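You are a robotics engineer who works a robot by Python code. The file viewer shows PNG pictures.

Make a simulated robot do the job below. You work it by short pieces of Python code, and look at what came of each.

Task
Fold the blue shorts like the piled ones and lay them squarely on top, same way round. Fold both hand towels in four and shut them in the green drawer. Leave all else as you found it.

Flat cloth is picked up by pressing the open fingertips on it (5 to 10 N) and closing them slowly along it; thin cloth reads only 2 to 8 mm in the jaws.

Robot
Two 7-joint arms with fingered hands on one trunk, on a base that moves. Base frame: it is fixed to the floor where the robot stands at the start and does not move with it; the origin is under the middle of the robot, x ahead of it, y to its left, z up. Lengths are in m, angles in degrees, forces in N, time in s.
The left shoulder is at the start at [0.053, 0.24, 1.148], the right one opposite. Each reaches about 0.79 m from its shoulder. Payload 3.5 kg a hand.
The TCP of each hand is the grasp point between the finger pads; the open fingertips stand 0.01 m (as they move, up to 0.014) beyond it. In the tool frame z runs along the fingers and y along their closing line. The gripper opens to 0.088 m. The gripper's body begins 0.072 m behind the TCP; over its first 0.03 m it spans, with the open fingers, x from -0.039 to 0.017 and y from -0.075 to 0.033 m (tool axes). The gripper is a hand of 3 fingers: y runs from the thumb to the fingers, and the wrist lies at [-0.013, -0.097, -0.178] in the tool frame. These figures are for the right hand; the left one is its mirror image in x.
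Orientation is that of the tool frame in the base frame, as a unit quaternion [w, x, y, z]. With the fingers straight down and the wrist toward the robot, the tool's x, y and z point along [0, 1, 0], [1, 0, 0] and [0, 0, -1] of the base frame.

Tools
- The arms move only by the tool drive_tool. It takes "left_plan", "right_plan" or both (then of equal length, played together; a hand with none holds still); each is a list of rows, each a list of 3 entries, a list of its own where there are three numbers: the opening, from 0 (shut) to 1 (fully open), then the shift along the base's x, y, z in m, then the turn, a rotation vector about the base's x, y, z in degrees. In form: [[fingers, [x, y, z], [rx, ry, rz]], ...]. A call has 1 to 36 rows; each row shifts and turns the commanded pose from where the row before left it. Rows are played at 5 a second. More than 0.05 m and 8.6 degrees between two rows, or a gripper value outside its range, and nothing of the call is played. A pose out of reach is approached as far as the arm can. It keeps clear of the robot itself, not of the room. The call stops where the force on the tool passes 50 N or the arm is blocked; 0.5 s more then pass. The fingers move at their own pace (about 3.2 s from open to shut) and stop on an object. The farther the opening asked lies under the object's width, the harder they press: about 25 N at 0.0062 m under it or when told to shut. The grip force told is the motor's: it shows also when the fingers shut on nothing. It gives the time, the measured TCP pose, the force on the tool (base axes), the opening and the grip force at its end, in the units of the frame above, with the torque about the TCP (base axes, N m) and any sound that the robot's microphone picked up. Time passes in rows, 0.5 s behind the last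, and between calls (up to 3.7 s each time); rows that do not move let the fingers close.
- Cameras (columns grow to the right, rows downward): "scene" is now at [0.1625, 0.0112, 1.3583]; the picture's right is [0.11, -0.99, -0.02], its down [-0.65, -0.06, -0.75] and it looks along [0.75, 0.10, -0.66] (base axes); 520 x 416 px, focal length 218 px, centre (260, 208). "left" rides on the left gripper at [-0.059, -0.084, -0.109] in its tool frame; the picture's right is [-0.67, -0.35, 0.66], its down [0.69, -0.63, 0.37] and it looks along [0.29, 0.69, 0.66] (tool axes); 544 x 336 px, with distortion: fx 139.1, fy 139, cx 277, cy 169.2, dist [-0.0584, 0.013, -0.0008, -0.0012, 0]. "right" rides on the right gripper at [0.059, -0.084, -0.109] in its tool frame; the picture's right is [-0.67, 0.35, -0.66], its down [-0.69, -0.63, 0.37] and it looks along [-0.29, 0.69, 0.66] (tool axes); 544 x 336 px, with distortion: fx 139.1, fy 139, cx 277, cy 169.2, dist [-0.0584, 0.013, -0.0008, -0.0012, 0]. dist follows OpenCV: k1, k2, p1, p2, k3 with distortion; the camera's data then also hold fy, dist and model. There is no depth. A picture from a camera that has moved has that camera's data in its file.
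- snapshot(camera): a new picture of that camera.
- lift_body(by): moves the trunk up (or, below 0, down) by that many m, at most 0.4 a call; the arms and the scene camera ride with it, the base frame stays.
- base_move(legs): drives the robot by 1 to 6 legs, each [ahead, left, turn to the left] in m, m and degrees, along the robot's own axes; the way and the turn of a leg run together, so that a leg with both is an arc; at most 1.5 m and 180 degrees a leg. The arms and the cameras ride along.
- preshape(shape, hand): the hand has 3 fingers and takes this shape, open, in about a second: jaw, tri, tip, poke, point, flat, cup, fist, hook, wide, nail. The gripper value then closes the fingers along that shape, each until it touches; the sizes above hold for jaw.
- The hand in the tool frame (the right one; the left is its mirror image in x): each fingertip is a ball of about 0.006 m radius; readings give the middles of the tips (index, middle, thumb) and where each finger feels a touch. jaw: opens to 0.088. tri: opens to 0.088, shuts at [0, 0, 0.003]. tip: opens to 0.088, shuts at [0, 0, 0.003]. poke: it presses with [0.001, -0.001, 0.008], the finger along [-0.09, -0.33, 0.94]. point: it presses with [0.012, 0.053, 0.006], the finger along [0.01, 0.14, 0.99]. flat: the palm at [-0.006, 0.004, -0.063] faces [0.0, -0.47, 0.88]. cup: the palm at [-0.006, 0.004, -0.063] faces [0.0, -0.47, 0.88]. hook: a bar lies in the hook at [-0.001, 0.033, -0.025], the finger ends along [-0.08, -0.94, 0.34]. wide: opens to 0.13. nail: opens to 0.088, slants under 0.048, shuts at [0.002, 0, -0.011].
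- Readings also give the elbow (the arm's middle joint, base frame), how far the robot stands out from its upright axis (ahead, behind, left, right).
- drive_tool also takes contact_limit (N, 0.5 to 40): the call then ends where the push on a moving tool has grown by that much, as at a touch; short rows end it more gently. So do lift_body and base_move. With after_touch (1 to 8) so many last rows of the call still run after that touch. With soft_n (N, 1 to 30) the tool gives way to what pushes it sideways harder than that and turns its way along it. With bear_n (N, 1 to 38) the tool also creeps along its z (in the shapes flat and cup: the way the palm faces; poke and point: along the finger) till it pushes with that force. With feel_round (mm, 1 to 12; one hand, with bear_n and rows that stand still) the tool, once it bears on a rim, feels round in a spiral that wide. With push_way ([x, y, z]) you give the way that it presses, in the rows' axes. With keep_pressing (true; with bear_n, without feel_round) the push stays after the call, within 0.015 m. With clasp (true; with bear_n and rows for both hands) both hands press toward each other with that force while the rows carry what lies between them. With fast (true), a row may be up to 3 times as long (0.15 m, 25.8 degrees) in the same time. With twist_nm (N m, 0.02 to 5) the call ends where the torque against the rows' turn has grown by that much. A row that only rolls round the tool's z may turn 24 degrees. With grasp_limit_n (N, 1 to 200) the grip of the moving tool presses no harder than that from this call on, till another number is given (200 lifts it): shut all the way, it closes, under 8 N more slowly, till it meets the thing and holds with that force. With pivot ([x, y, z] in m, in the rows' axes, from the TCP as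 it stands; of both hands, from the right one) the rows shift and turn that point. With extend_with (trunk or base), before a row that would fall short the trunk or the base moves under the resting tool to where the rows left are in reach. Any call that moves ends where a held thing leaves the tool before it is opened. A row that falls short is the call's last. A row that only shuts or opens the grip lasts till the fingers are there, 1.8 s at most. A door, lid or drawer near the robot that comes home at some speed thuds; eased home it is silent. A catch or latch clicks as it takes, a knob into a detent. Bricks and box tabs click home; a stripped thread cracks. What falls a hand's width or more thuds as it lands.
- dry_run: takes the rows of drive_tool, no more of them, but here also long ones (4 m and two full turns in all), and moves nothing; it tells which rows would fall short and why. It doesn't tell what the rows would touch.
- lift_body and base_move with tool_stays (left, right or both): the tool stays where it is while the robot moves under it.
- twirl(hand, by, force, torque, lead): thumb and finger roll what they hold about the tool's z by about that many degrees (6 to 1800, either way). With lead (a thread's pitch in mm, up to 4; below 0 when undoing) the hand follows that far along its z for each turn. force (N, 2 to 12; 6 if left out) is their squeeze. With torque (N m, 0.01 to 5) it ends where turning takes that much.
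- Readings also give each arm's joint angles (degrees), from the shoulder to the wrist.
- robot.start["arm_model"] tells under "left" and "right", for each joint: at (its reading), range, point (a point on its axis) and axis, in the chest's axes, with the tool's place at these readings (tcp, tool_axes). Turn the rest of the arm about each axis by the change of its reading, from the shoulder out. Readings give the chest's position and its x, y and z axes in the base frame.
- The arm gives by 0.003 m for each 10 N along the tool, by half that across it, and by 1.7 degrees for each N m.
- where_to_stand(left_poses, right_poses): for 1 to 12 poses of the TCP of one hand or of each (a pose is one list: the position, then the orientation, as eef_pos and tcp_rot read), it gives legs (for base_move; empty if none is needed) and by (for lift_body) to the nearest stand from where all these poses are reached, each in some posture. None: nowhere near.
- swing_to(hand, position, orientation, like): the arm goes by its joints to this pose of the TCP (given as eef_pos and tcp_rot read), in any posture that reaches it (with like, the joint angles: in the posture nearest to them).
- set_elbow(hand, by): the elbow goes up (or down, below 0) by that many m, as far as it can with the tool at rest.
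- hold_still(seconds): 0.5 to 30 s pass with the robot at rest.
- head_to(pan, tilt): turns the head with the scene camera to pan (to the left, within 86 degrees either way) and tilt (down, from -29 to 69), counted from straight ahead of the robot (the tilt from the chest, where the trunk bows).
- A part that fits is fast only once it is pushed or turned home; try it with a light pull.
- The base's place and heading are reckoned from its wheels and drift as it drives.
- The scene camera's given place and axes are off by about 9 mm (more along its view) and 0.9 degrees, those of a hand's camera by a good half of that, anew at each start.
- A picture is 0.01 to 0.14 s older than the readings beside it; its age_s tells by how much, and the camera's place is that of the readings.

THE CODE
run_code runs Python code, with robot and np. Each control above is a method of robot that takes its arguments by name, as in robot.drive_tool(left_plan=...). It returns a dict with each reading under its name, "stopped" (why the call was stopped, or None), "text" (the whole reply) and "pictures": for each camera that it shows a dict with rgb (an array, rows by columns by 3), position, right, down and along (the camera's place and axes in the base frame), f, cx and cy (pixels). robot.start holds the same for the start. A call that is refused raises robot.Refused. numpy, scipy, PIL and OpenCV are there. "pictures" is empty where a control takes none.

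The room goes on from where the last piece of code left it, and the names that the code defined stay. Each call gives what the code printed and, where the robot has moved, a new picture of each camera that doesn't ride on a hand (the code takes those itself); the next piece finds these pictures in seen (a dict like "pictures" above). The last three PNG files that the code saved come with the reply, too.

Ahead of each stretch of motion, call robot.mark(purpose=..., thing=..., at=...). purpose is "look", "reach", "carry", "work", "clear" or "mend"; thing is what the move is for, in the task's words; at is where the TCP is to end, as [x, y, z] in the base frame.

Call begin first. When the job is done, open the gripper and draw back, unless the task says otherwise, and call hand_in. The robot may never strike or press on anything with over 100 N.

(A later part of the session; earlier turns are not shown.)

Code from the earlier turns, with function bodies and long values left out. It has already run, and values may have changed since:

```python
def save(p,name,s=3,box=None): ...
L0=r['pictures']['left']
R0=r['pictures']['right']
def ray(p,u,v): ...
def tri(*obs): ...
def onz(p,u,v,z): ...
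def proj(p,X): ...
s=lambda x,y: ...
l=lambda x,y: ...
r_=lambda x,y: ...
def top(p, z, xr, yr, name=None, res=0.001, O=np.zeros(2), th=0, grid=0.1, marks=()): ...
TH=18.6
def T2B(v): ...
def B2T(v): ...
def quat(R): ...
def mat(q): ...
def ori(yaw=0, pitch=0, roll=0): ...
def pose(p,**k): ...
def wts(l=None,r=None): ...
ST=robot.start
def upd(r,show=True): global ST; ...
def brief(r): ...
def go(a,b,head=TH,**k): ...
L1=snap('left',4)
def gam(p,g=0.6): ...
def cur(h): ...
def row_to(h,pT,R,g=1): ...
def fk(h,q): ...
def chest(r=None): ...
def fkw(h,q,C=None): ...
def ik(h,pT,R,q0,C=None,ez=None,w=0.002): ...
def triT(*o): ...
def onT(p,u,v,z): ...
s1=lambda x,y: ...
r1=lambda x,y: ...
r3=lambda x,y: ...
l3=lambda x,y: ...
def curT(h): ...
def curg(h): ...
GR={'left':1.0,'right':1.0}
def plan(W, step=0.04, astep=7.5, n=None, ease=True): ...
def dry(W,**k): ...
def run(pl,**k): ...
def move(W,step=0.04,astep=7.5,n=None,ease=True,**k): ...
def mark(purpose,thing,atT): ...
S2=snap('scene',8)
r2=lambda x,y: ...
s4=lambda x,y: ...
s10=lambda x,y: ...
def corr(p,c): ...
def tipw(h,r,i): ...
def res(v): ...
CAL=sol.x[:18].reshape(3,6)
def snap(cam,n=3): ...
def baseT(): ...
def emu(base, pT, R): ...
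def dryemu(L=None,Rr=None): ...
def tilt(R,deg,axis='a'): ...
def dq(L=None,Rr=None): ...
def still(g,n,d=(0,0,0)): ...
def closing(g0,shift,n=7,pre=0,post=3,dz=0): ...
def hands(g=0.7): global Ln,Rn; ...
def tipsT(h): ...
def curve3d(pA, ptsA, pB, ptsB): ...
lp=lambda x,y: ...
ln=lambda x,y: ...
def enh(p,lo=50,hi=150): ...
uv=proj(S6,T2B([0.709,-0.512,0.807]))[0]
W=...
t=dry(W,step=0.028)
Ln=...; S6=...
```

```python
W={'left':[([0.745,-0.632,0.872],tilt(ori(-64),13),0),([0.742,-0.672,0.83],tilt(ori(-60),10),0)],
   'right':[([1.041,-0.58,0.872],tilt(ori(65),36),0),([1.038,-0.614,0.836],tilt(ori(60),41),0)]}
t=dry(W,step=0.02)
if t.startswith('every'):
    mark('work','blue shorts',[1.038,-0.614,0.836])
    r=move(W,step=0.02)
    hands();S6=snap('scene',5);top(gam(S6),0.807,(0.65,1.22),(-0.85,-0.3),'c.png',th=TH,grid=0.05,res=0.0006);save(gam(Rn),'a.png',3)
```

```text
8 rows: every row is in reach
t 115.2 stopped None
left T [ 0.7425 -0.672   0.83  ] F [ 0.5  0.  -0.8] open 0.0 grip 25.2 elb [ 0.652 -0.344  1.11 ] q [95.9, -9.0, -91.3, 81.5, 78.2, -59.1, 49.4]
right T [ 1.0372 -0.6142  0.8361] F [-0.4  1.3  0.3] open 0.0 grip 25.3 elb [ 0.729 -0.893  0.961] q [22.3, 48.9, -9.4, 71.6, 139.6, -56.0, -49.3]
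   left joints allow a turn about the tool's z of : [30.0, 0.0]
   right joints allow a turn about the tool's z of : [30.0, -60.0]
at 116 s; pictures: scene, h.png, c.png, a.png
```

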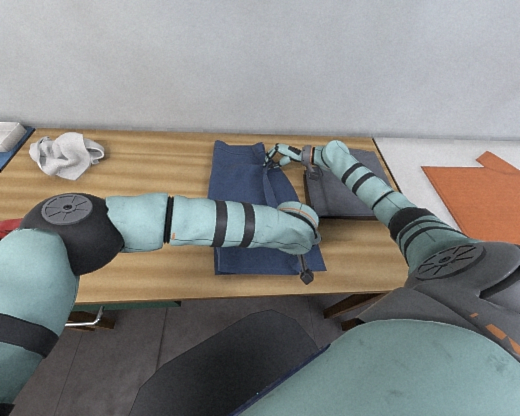

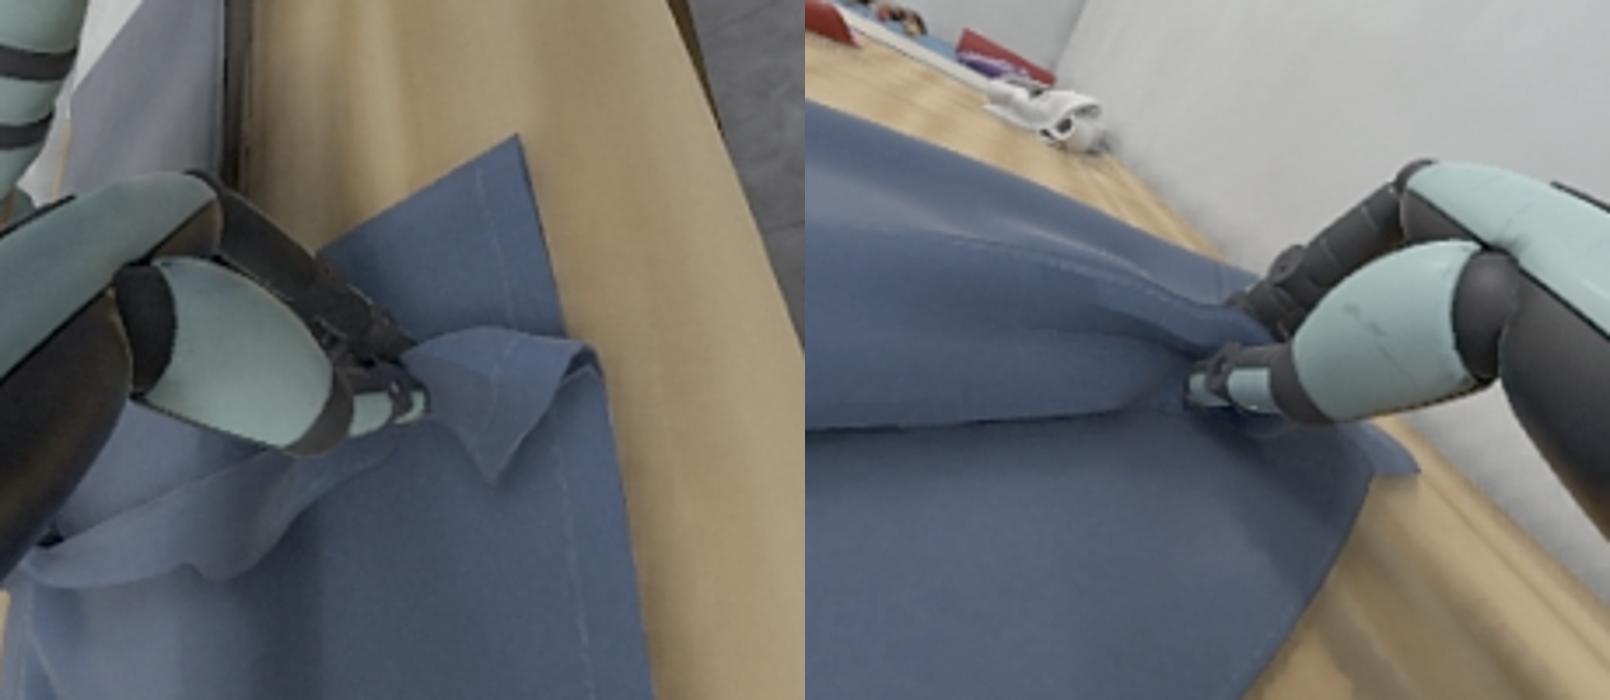

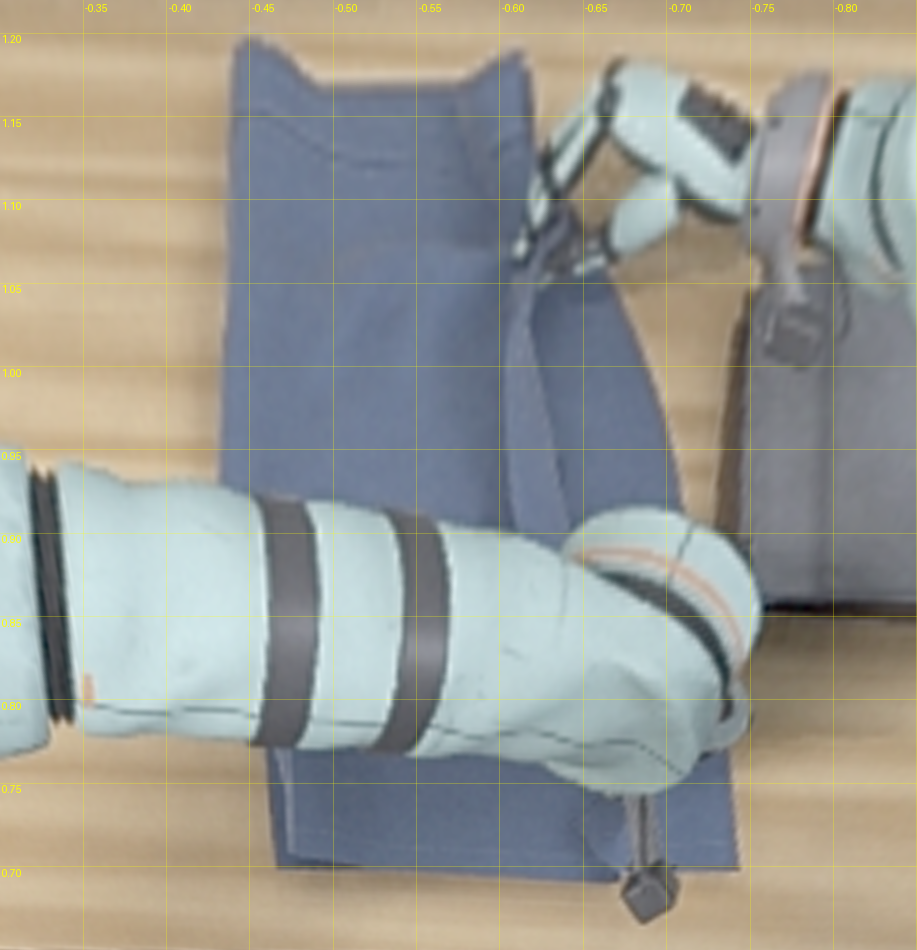

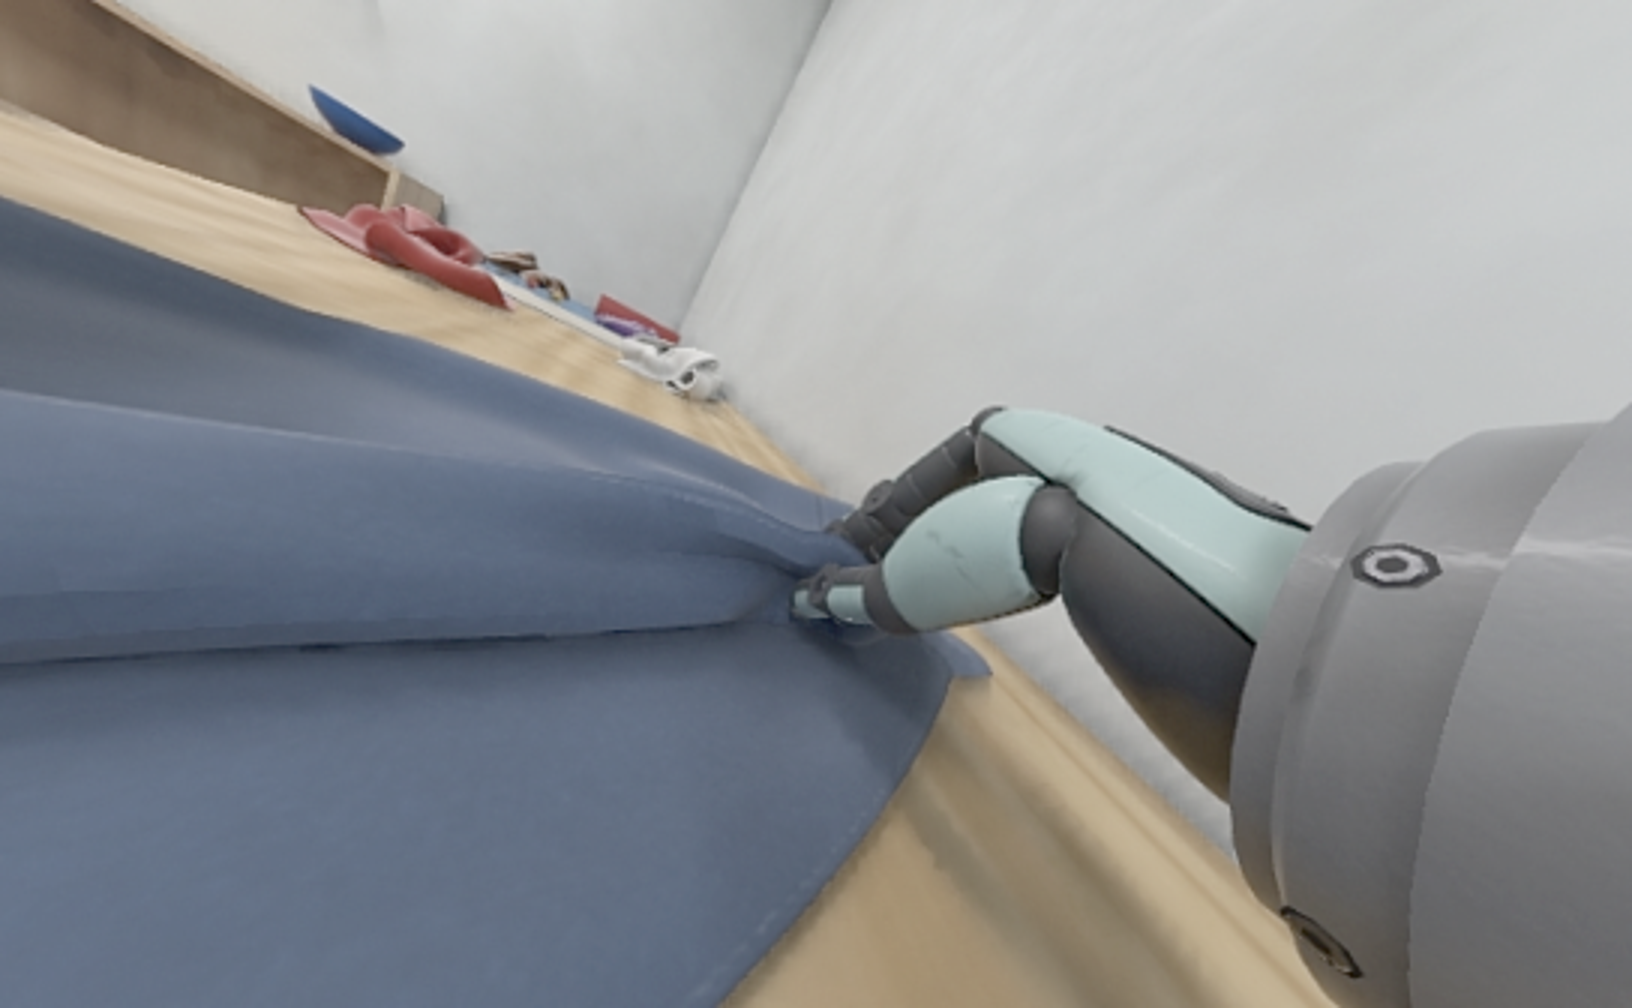

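```python
W={'left':[([0.744,-0.678,0.824],tilt(ori(-60),5),0.3),([0.742,-0.715,0.822],tilt(ori(-58),-6),0.3),([0.735,-0.752,0.823],tilt(ori(-55),-16),0.3),([0.745,-0.75,0.875],tilt(ori(-55),-18),0.4)],
   'right':[([1.036,-0.622,0.829],tilt(ori(66),18),0.3),([1.01,-0.665,0.826],tilt(ori(72),5),0.3),([0.985,-0.705,0.829],tilt(ori(72),3),0.25),([0.98,-0.72,0.89],tilt(ori(60),3),0.4)]}
t=dry(W,step=0.012,astep=4)
if t.startswith('every'):
    mark('clear','blue shorts',[0.98,-0.72,0.89])
    r=move(W,step=0.012,astep=4)
    hands();S6=snap('scene',5);top(gam(S6),0.807,(0.65,1.22),(-0.85,-0.3),'c.png',th=TH,grid=0.05,res=0.0006);save(gam(Rn),'a.png',3)
```

```text
22 rows: every row is in reach
t 120.3 stopped None
left T [ 0.7453 -0.7506  0.8746] F [ 1.   0.3 -1.2] open 0.0357 grip 0.1 elb [ 0.644 -0.335  1.071] q [87.1, -9.0, -85.9, 82.7, 53.8, -40.0, 61.6]
right T [ 0.9805 -0.7194  0.8908] F [-0.3  1.8 -0.5] open 0.0345 grip 0.1 elb [ 0.72  -0.989  1.138] q [15.7, 89.6, -21.7, 103.5, 115.8, -45.4, -13.9]
   left joints allow a turn about the tool's z of : [10.0, -30.0]
   right joints allow a turn about the tool's z of : [10.0, -100.0]
at 120 s; pictures: scene, h.png, c.png, a.png
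```

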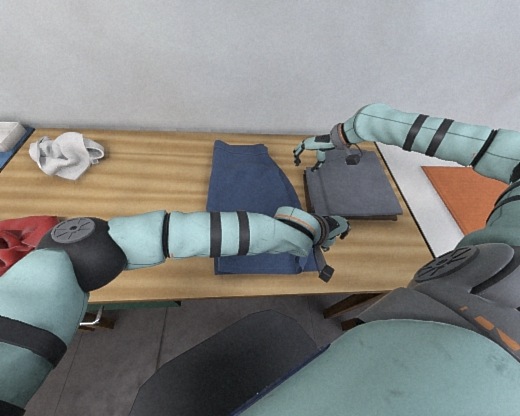

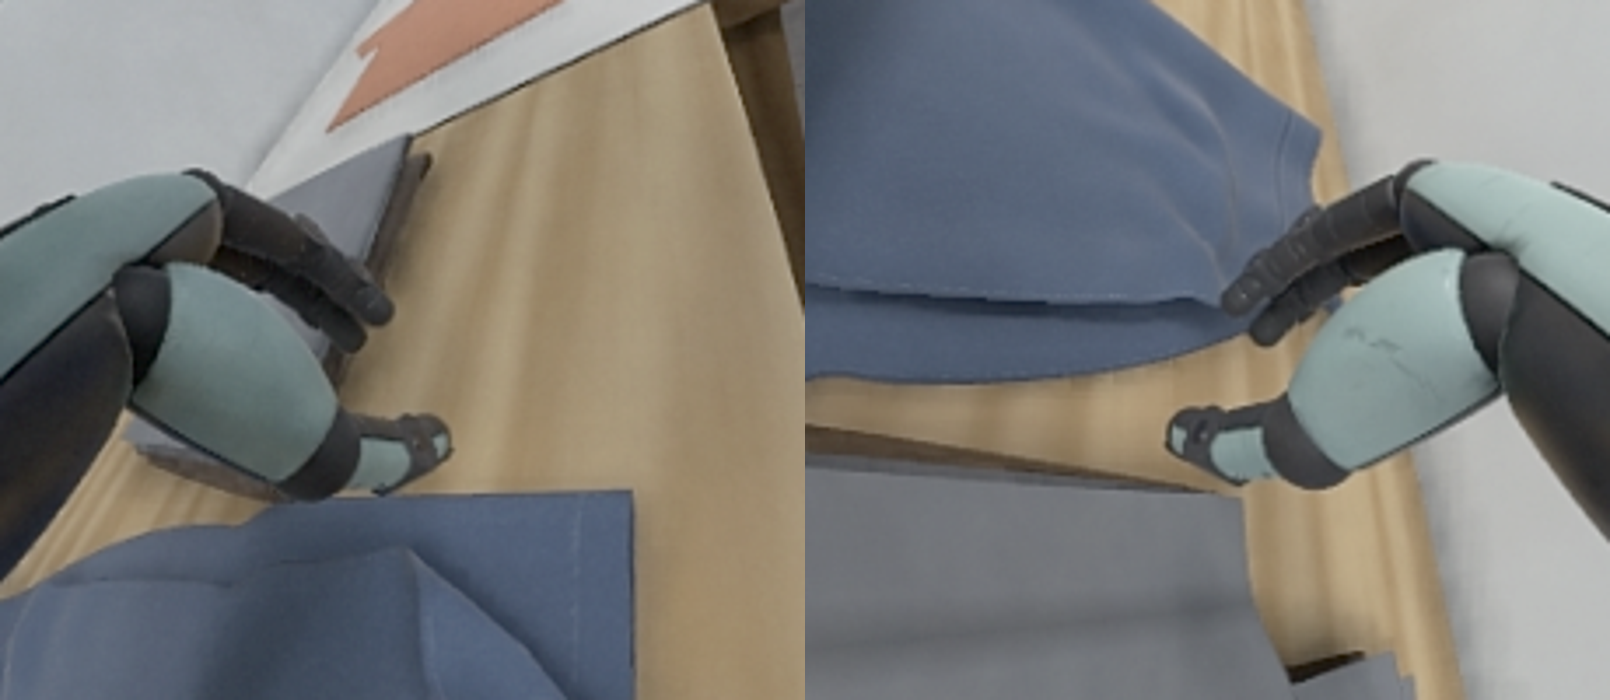

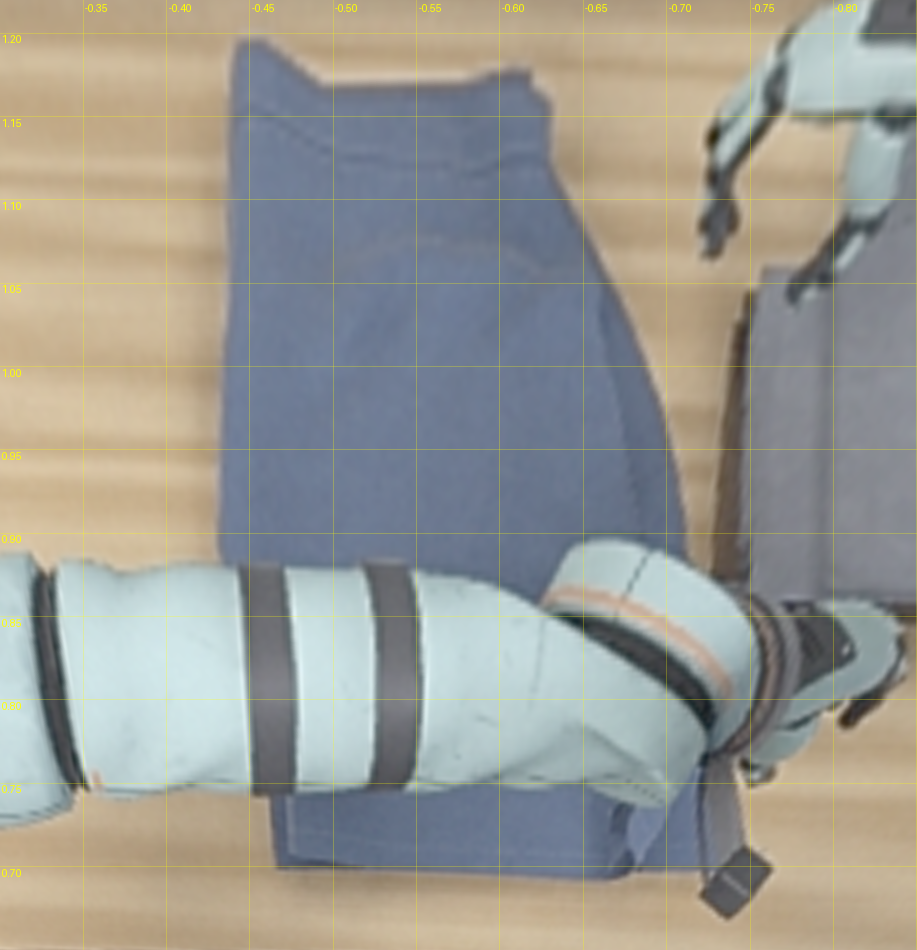

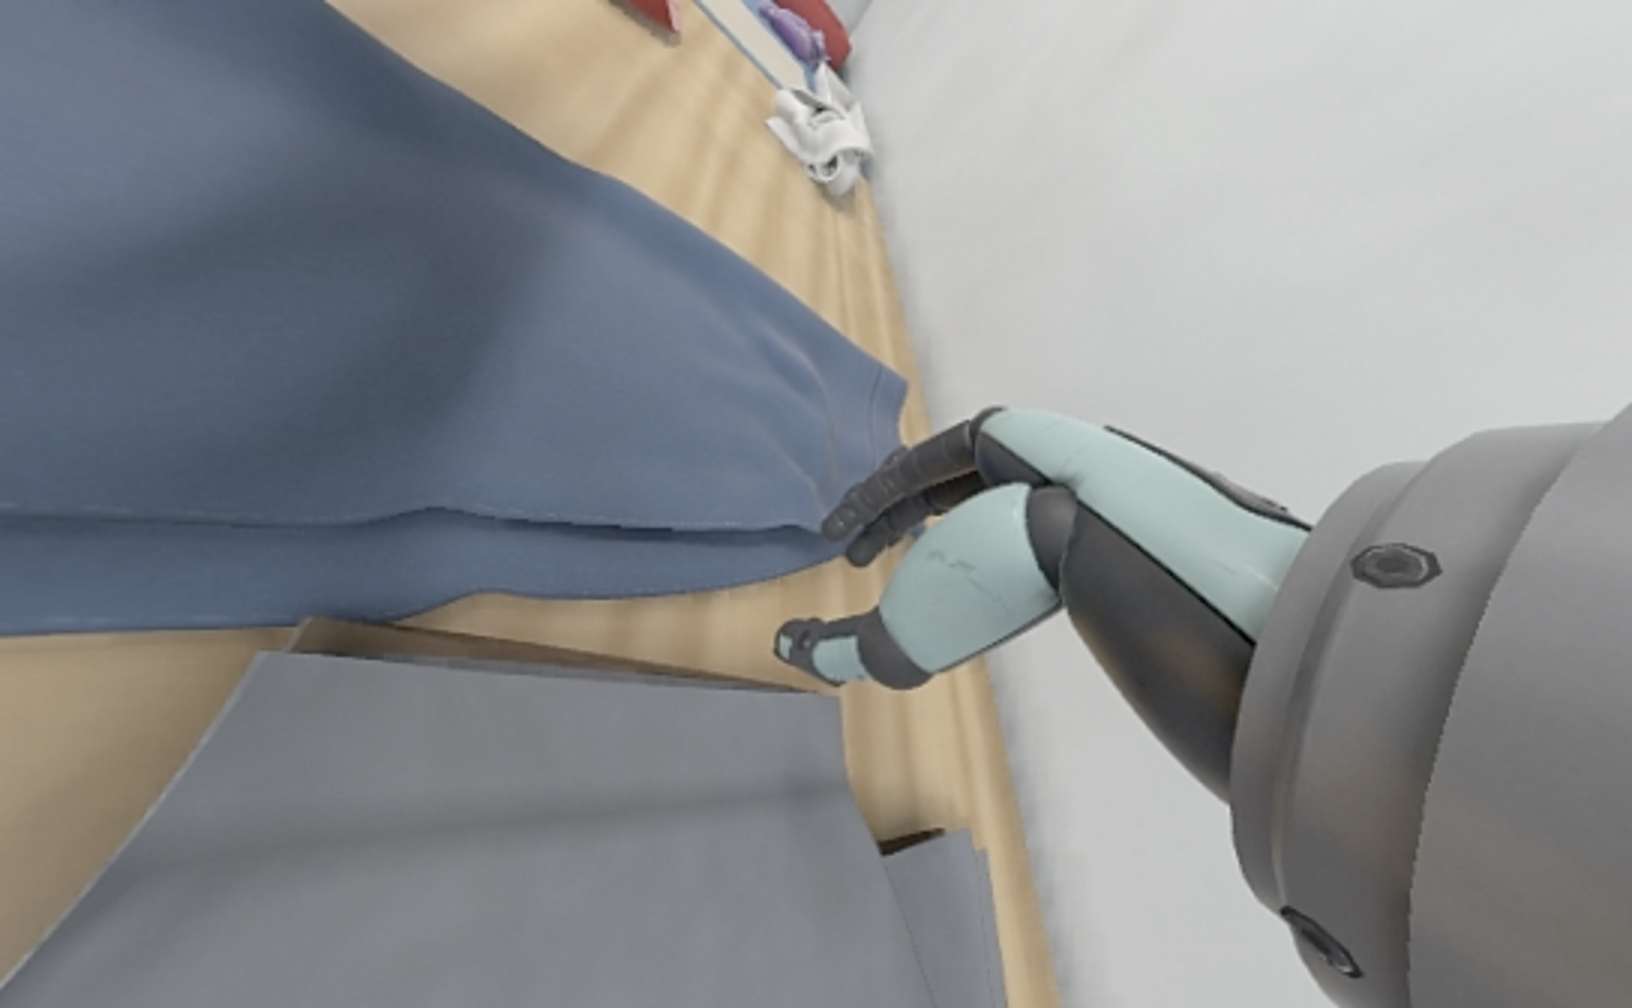

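```python
Ln=snap('left',6);Rn=snap('right',6)
top(gam(Ln),0.812,(0.66,0.92),(-0.8,-0.55),'b.png',th=TH,grid=0.02,res=0.0003)
save(gam(Ln),'a.png',7,(220,200,400,336))
top(gam(Rn),0.807,(0.7,1.22),(-0.85,-0.35),'c.png',th=TH,grid=0.05,res=0.0006)
```

```text
at 120 s; pictures: b.png, a.png, c.png
```

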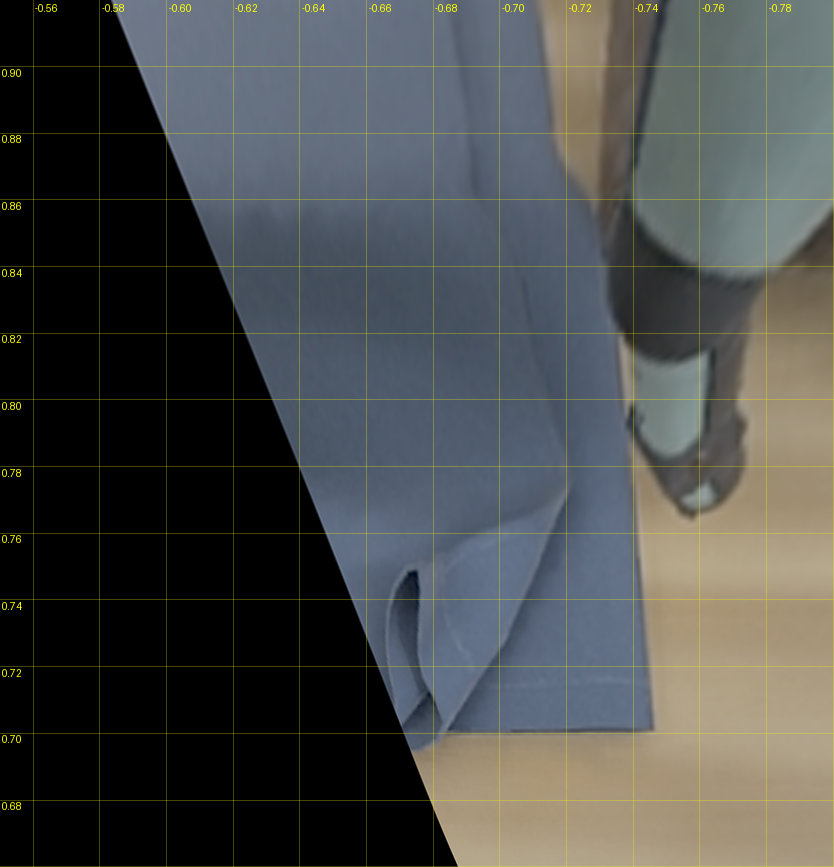

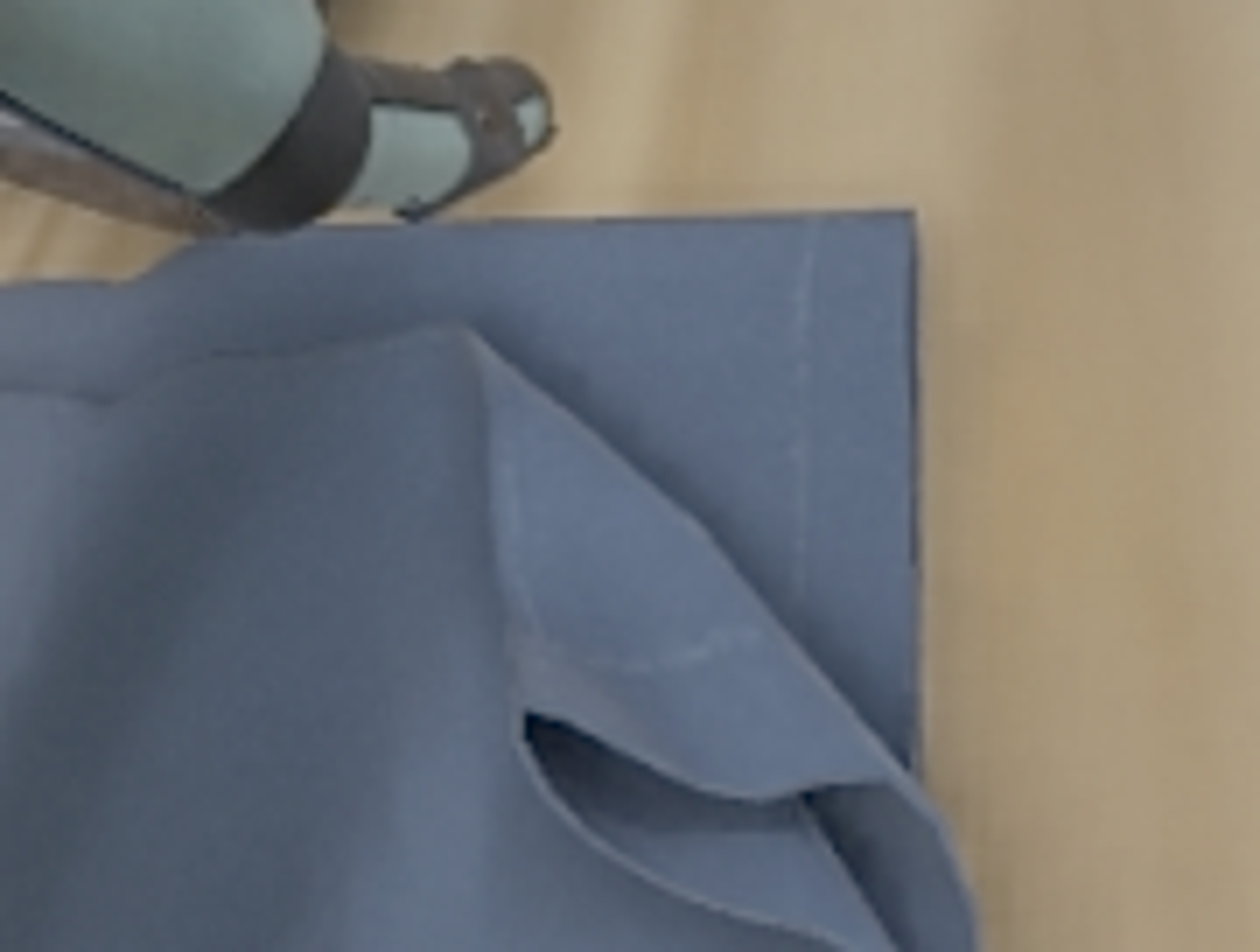

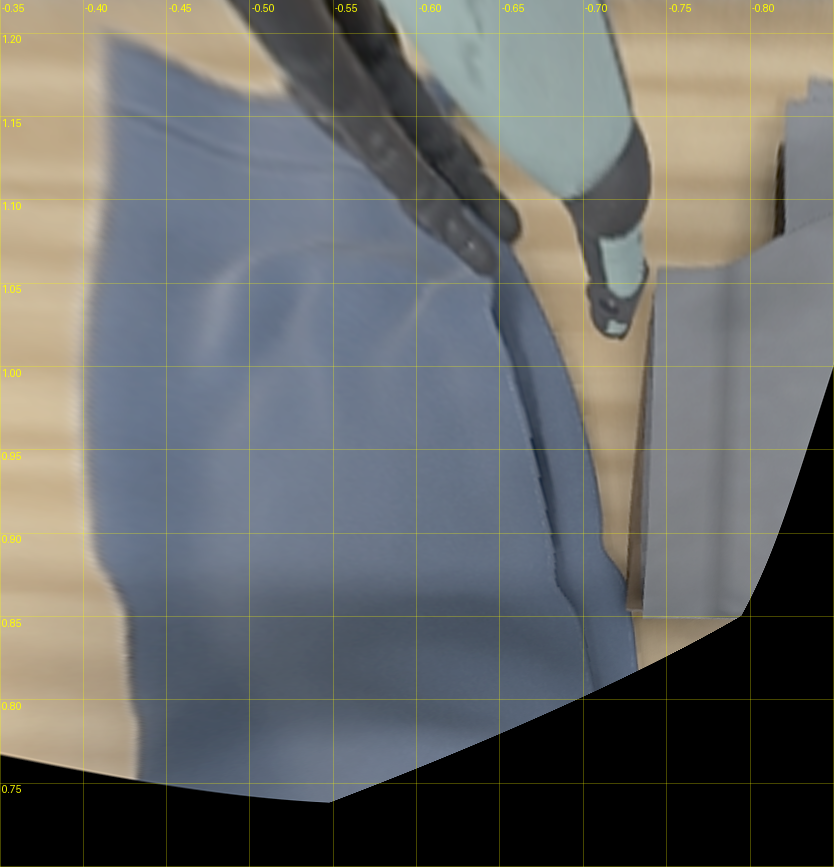

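```python
W={'left':[([0.765,-0.66,0.872],tilt(ori(-55),-10),0.1),([0.762,-0.638,0.826],tilt(ori(-55),-10),0.05),([0.735,-0.685,0.822],tilt(ori(-55),-14),0.05),([0.708,-0.732,0.819],tilt(ori(-55),-20),0.05),([0.715,-0.73,0.875],tilt(ori(-55),-20),0.1)]}
t=dry(W,step=0.022,astep=5)
if t.startswith('every'):
    mark('mend','blue shorts',[0.708,-0.732,0.819])
    r=move(W,step=0.022,astep=5)
    Ln=snap('left',3);top(gam(Ln),0.808,(0.66,0.92),(-0.8,-0.55),'b.png',th=TH,grid=0.02,res=0.0003)
```

```text
16 rows: every row is in reach
t 123.9 stopped None
left T [ 0.7148 -0.7298  0.8751] F [-1.4  0.2 -1.7] open 0.009 grip 0.1 elb [ 0.639 -0.303  1.053] q [82.0, -3.7, -86.4, 94.0, 46.0, -43.9, 68.8]
right T [ 0.9807 -0.7195  0.8906] F [0.8 2.  0.1] open 0.0345 grip 0.1 elb [ 0.72  -0.989  1.138] q [15.7, 89.4, -21.8, 103.3, 115.8, -45.4, -14.0]
   left joints allow a turn about the tool's z of : [20.0, -40.0]
at 124 s; pictures: scene, b.png
```

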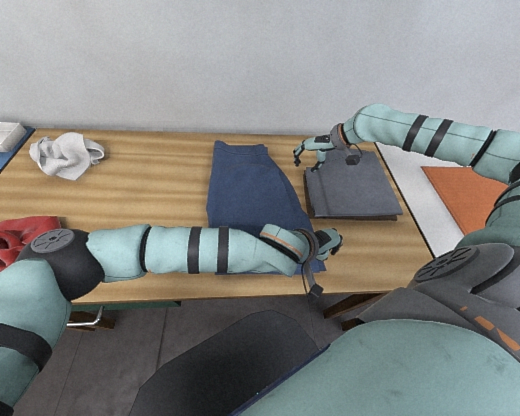

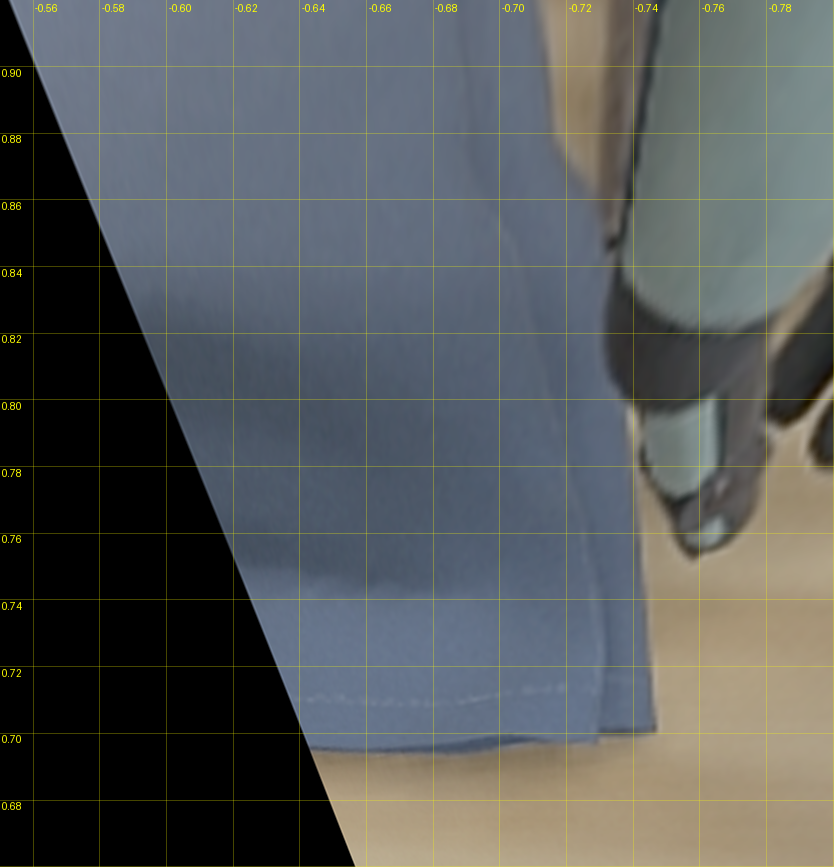

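```python
B0=baseT();B1=(0.38,-0.96,15)
for yl,yr,tl in ((50,75,20),(60,80,20),(70,85,20),(60,80,35),(70,85,35)):
    print(yl,yr,tl,dq([(B0,[0.904,-0.472,0.82],ori(-12)),(B0,[0.904,-0.472,1.0],ori(-5)),(B0,[0.88,-0.53,1.08],ori(30)),(B1,[0.886,-0.78,1.08],ori(yl)),(B1,[0.886,-0.88,0.97],tilt(ori(yl),tl/2)),(B1,[0.886,-0.97,0.86],tilt(ori(yl),tl/2))],
           [(B0,[0.904,-0.66,0.82],ori(3)),(B0,[0.92,-0.655,1.0],ori(10)),(B0,[1.02,-0.64,1.08],ori(50)),(B1,[1.074,-0.78,1.08],tilt(ori(yr),tl)),(B1,[1.074,-0.88,0.97],tilt(ori(yr),tl)),(B1,[1.074,-0.97,0.86],tilt(ori(yr),tl))]))
W={'left':[([0.79,-0.58,0.89],ori(-35),0.5),([0.904,-0.474,0.86],ori(-10),0.9)],
   'right':[([0.95,-0.70,0.885],ori(35),0.6),([0.904,-0.66,0.86],ori(3),0.9)]}
t=dry(W)
if t.startswith('every'):
    mark('reach','blue shorts',[0.904,-0.66,0.86])
    r=move(W)
    hands();S6=snap('scene',5);top(gam(S6),0.807,(0.65,1.22),(-0.85,-0.3),'c.png',th=TH,grid=0.05,res=0.0006,marks=tipsT('left')+tipsT('right'))
    top(gam(Ln),0.807,(0.7,1.1),(-0.75,-0.35),'b.png',th=TH,grid=0.05,res=0.0005,marks=tipsT('left')+tipsT('right'))
```

```text
50 75 20 l r6 robot's body 0.024;r r4 is stretched 0.016
60 80 20 l r6 robot's body 0.059;r r4, 5 is stretched 0.025
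70 85 20 l r5, 6 robot's body 0.009;r r4, 5, 6 is stretched 0.035
60 80 35 l r6 robot's body 0.105;r r4, 6 is stretched 0.008
70 85 35 l r5, 6 robot's body 0.037;r r4, 5, 6 is stretched 0.017
10 rows: every row is in reach
t 126.4 stopped None
left T [ 0.904  -0.474   0.8596] F [-0.5 -0.2  0.2] open 0.0791 grip 0.1 elb [ 0.643 -0.219  1.114] q [90.5, 14.2, -86.6, 80.3, 66.7, -63.7, 81.6]
right T [ 0.9028 -0.6599  0.8597] F [0.9 1.  0.6] open 0.0791 grip 0.0 elb [ 0.742 -0.958  1.065] q [24.2, 74.6, -33.8, 133.6, 60.6, -98.2, 113.7]
   left joints allow a turn about the tool's z of : [80.0, -70.0]
   right joints allow a turn about the tool's z of : [30.0, -310.0]
at 126 s; pictures: scene, h.png, c.png, b.png
```

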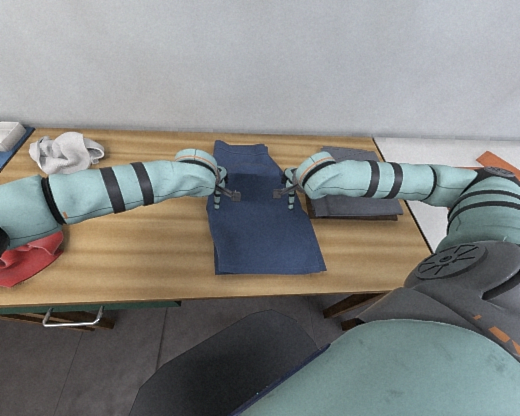

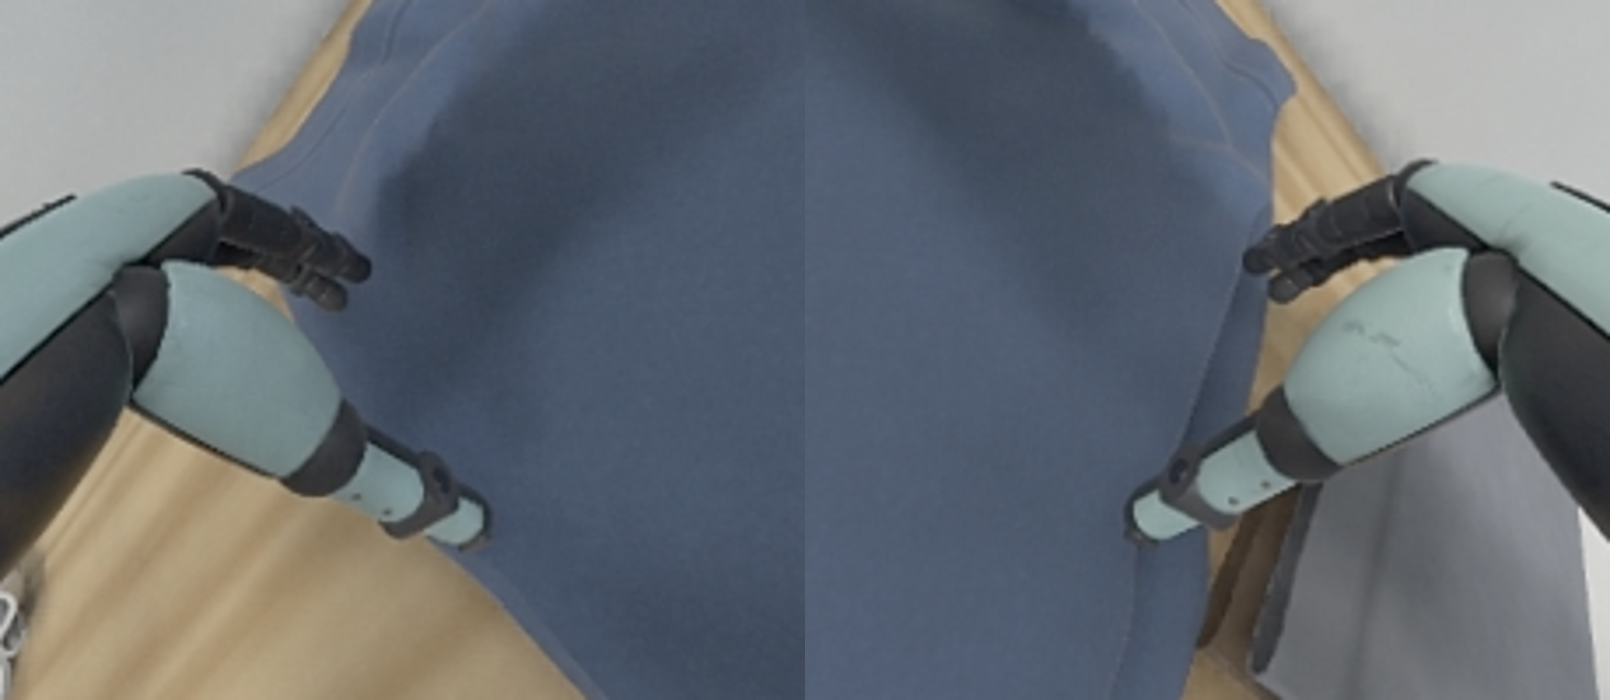

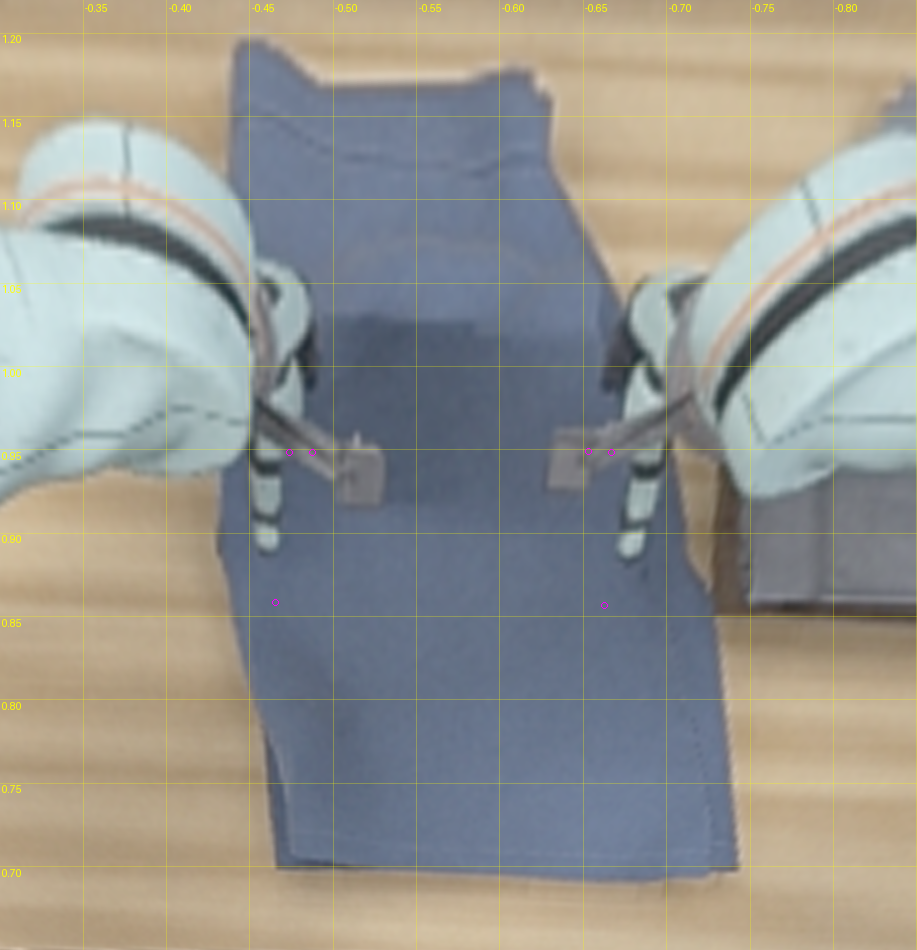

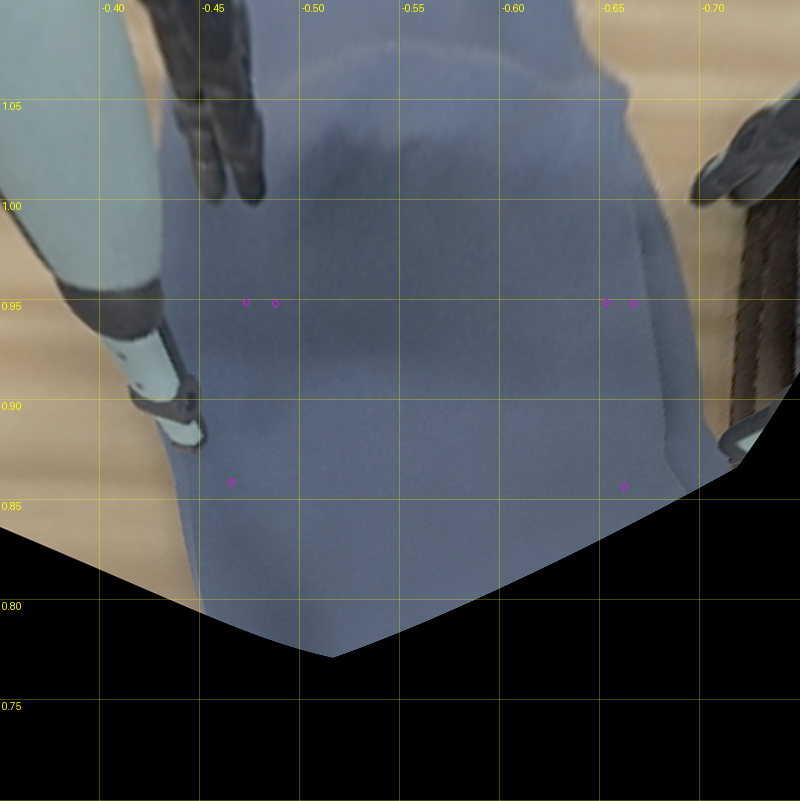

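```python
S2c=corr(S2,CAL[0])
save(gam(S2,0.6),'a.png',7,(320,270,520,370))
for u,v in [(334,319),(339,323),(353,331),(357,335)]: print(onT(S2c,u,v,0))
L1c=corr(L1,CAL[1]);R0c=corr(R0,CAL[2]);L0c=corr(L0,CAL[1])
top(gam(L0c),0.22,(-0.1,0.4),(-0.35,0.35),'b.png',grid=0.05,res=0.001)
top(gam(R0c),0.22,(-0.1,0.4),(-0.35,0.35),'c.png',grid=0.05,res=0.001)
def RR(yr,tl,tb): return tilt(tilt(ori(yr),tl),tb,'b')
for B1 in [(0.38,-0.90,10),(0.38,-0.90,0),(0.37,-0.93,8),(0.36,-0.96,12),(0.40,-0.86,0),(0.40,-0.86,8)]:
  for yl in (30,45):
    print(B1,yl,dq([(B0,[0.904,-0.472,1.0],ori(-5)),(B0,[0.88,-0.53,1.08],ori(25)),(B1,[0.886,-0.79,1.07],ori(yl)),(B1,[0.886,-0.88,0.97],ori(yl)),(B1,[0.886,-0.97,0.86],ori(yl))],
           [(B0,[0.92,-0.655,1.0],ori(10)),(B0,[1.02,-0.64,1.08],ori(45)),(B1,[1.074,-0.79,1.07],RR(62,20,-18)),(B1,[1.074,-0.88,0.97],RR(62,20,-18)),(B1,[1.074,-0.97,0.86],RR(62,20,-18))]))
```

```text
[ 0.7006 -1.     -0.    ]
[ 0.6781 -1.0213  0.    ]
[ 0.6317 -1.0844  0.    ]
[ 0.6111 -1.0989  0.    ]
(0.38, -0.9, 10) 30 ok
(0.38, -0.9, 10) 45 ok
(0.38, -0.9, 0) 30 ok
(0.38, -0.9, 0) 45 ok
(0.37, -0.93, 8) 30 ok
(0.37, -0.93, 8) 45 ok
(0.36, -0.96, 12) 30 ok
(0.36, -0.96, 12) 45 ok
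(0.4, -0.86, 0) 30 ok
(0.4, -0.86, 0) 45 ok
(0.4, -0.86, 8) 30 ok
(0.4, -0.86, 8) 45 l r5 robot's body 0.036
at 126 s; pictures: scene, a.png, b.png, c.png
```

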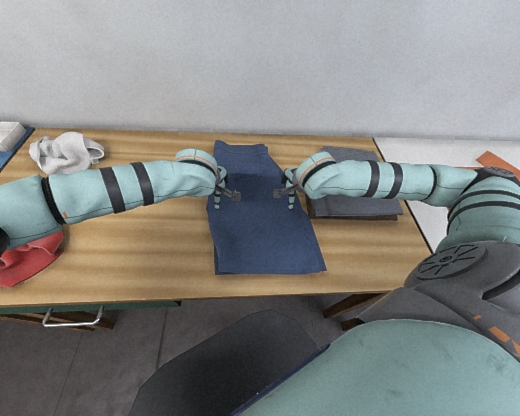

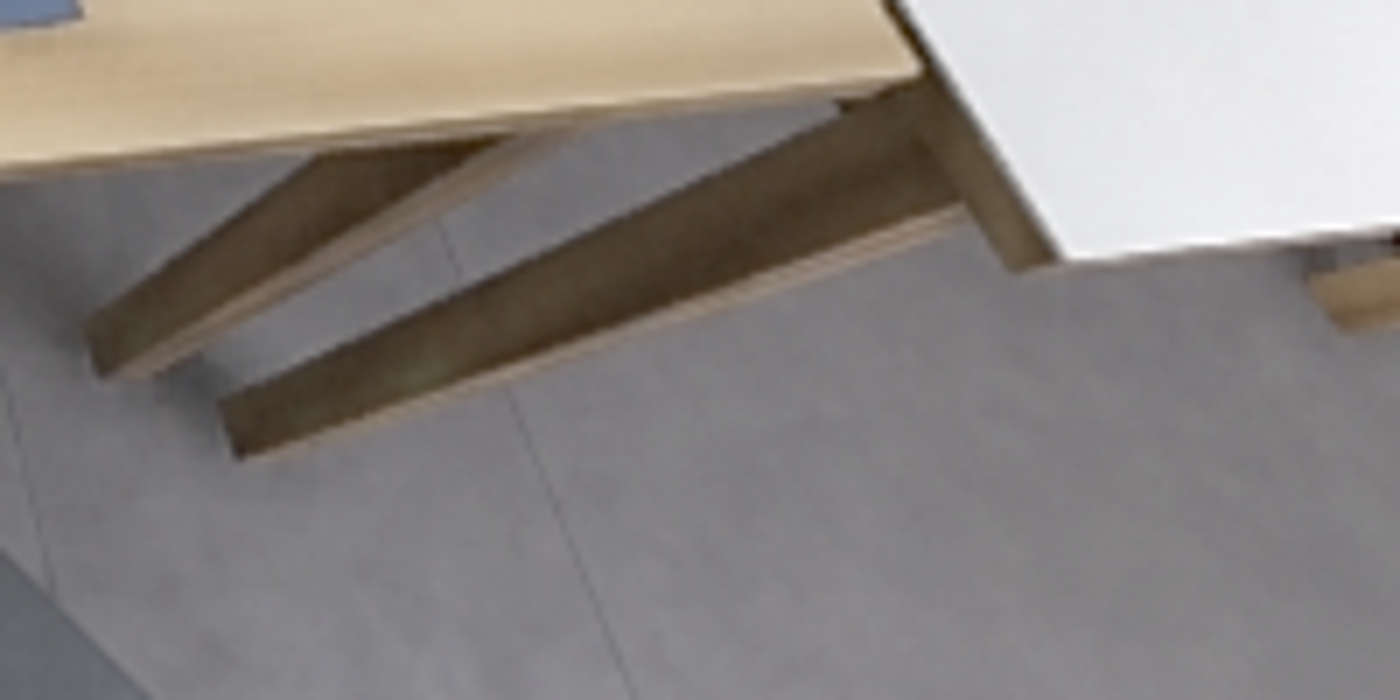

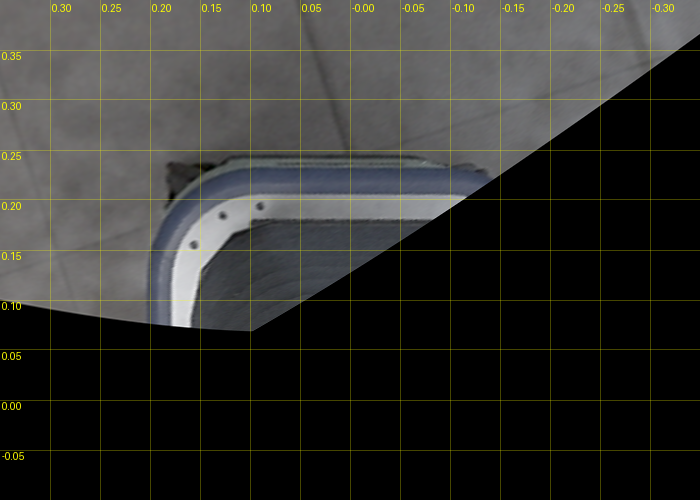

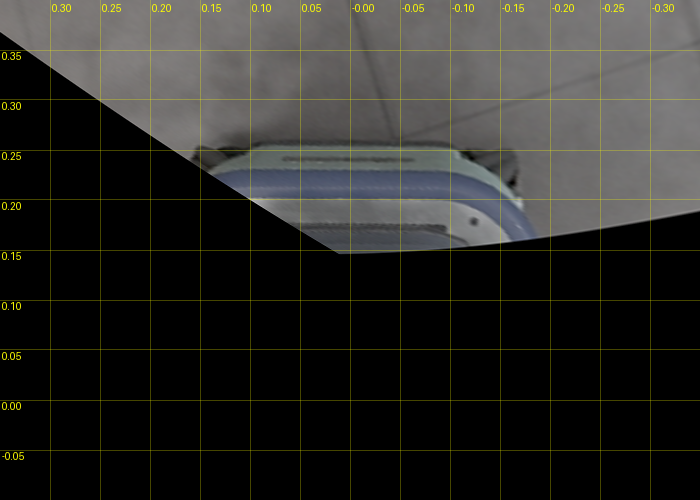

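```python
brief(ST);B0=baseT();print(B0,GR)
for B1 in [(0.385,-0.845,0),(0.385,-0.845,-5),(0.39,-0.83,-5)]:
  for yl in (40,52):
    print(B1,yl,dq([(B0,[0.904,-0.472,1.0],ori(-5)),(B0,[0.88,-0.53,1.08],ori(25)),(B1,[0.886,-0.79,1.07],ori(yl)),(B1,[0.886,-0.88,0.97],ori(yl)),(B1,[0.886,-0.97,0.86],ori(yl))],
           [(B0,[0.92,-0.655,1.0],ori(10)),(B0,[1.02,-0.64,1.08],ori(45)),(B1,[1.074,-0.79,1.07],RR(62,20,-18)),(B1,[1.074,-0.88,0.97],RR(62,20,-18)),(B1,[1.074,-0.97,0.86],RR(62,20,-18))]))
mark('reach','blue shorts',[0.904,-0.656,0.813])
pl=plan({'left':[([0.904,-0.474,0.819],ori(-10,0.7),0.9)],'right':[([0.904,-0.656,0.818],ori(3,0.4),0.9)]},n=4)
for k in pl: pl[k]+=still(0.9,6)
r=run(pl,bear_n=8)
hands()
```

```text
t 126.4 stopped None
left T [ 0.904  -0.474   0.8596] F [-0.5 -0.2  0.2] open 0.0791 grip 0.1 elb [ 0.643 -0.219  1.114] q [90.5, 14.2, -86.6, 80.3, 66.7, -63.7, 81.6]
right T [ 0.9028 -0.6599  0.8597] F [0.9 1.  0.6] open 0.0791 grip 0.0 elb [ 0.742 -0.958  1.065] q [24.2, 74.6, -33.8, 133.6, 60.6, -98.2, 113.7]
   left joints allow a turn about the tool's z of : [80.0, -70.0]
   right joints allow a turn about the tool's z of : [30.0, -310.0]
[ 0.39345104 -0.5492849  25.6       ] {'left': 0.9, 'right': 0.9}
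(0.385, -0.845, 0) 40 ok
(0.385, -0.845, 0) 52 l r5 robot's body 0.033
(0.385, -0.845, -5) 40 l r5 he other arm 0.033;r r5 he other arm 0.015
(0.385, -0.845, -5) 52 l r5 he other arm 0.052;r r5 is stretched 0.011
(0.39, -0.83, -5) 40 l r5 he other arm 0.031
(0.39, -0.83, -5) 52 l r5 he other arm 0.052
t 128.9 stopped None
left T [ 0.9039 -0.4733  0.812 ] F [0.  0.9 9.2] open 0.0789 grip 0.1 elb [ 0.638 -0.23   1.081] q [85.0, 11.0, -88.5, 75.4, 59.2, -60.3, 82.3]
right T [ 0.9036 -0.6564  0.8227] F [-0.1  0.7  1.8] open 0.0791 grip 0.1 elb [ 0.736 -0.951  1.038] q [22.0, 69.9, -37.1, 129.4, 52.1, -94.9, 111.7]
   left_mean force : [-0.18, 0.58, 9.39]
   right_mean force : [-0.52, 0.62, 1.59]
   left joints allow a turn about the tool's z of : [30.0, -60.0]
   right joints allow a turn about the tool's z of : [40.0, -50.0]
at 129 s; pictures: scene, h.png
```

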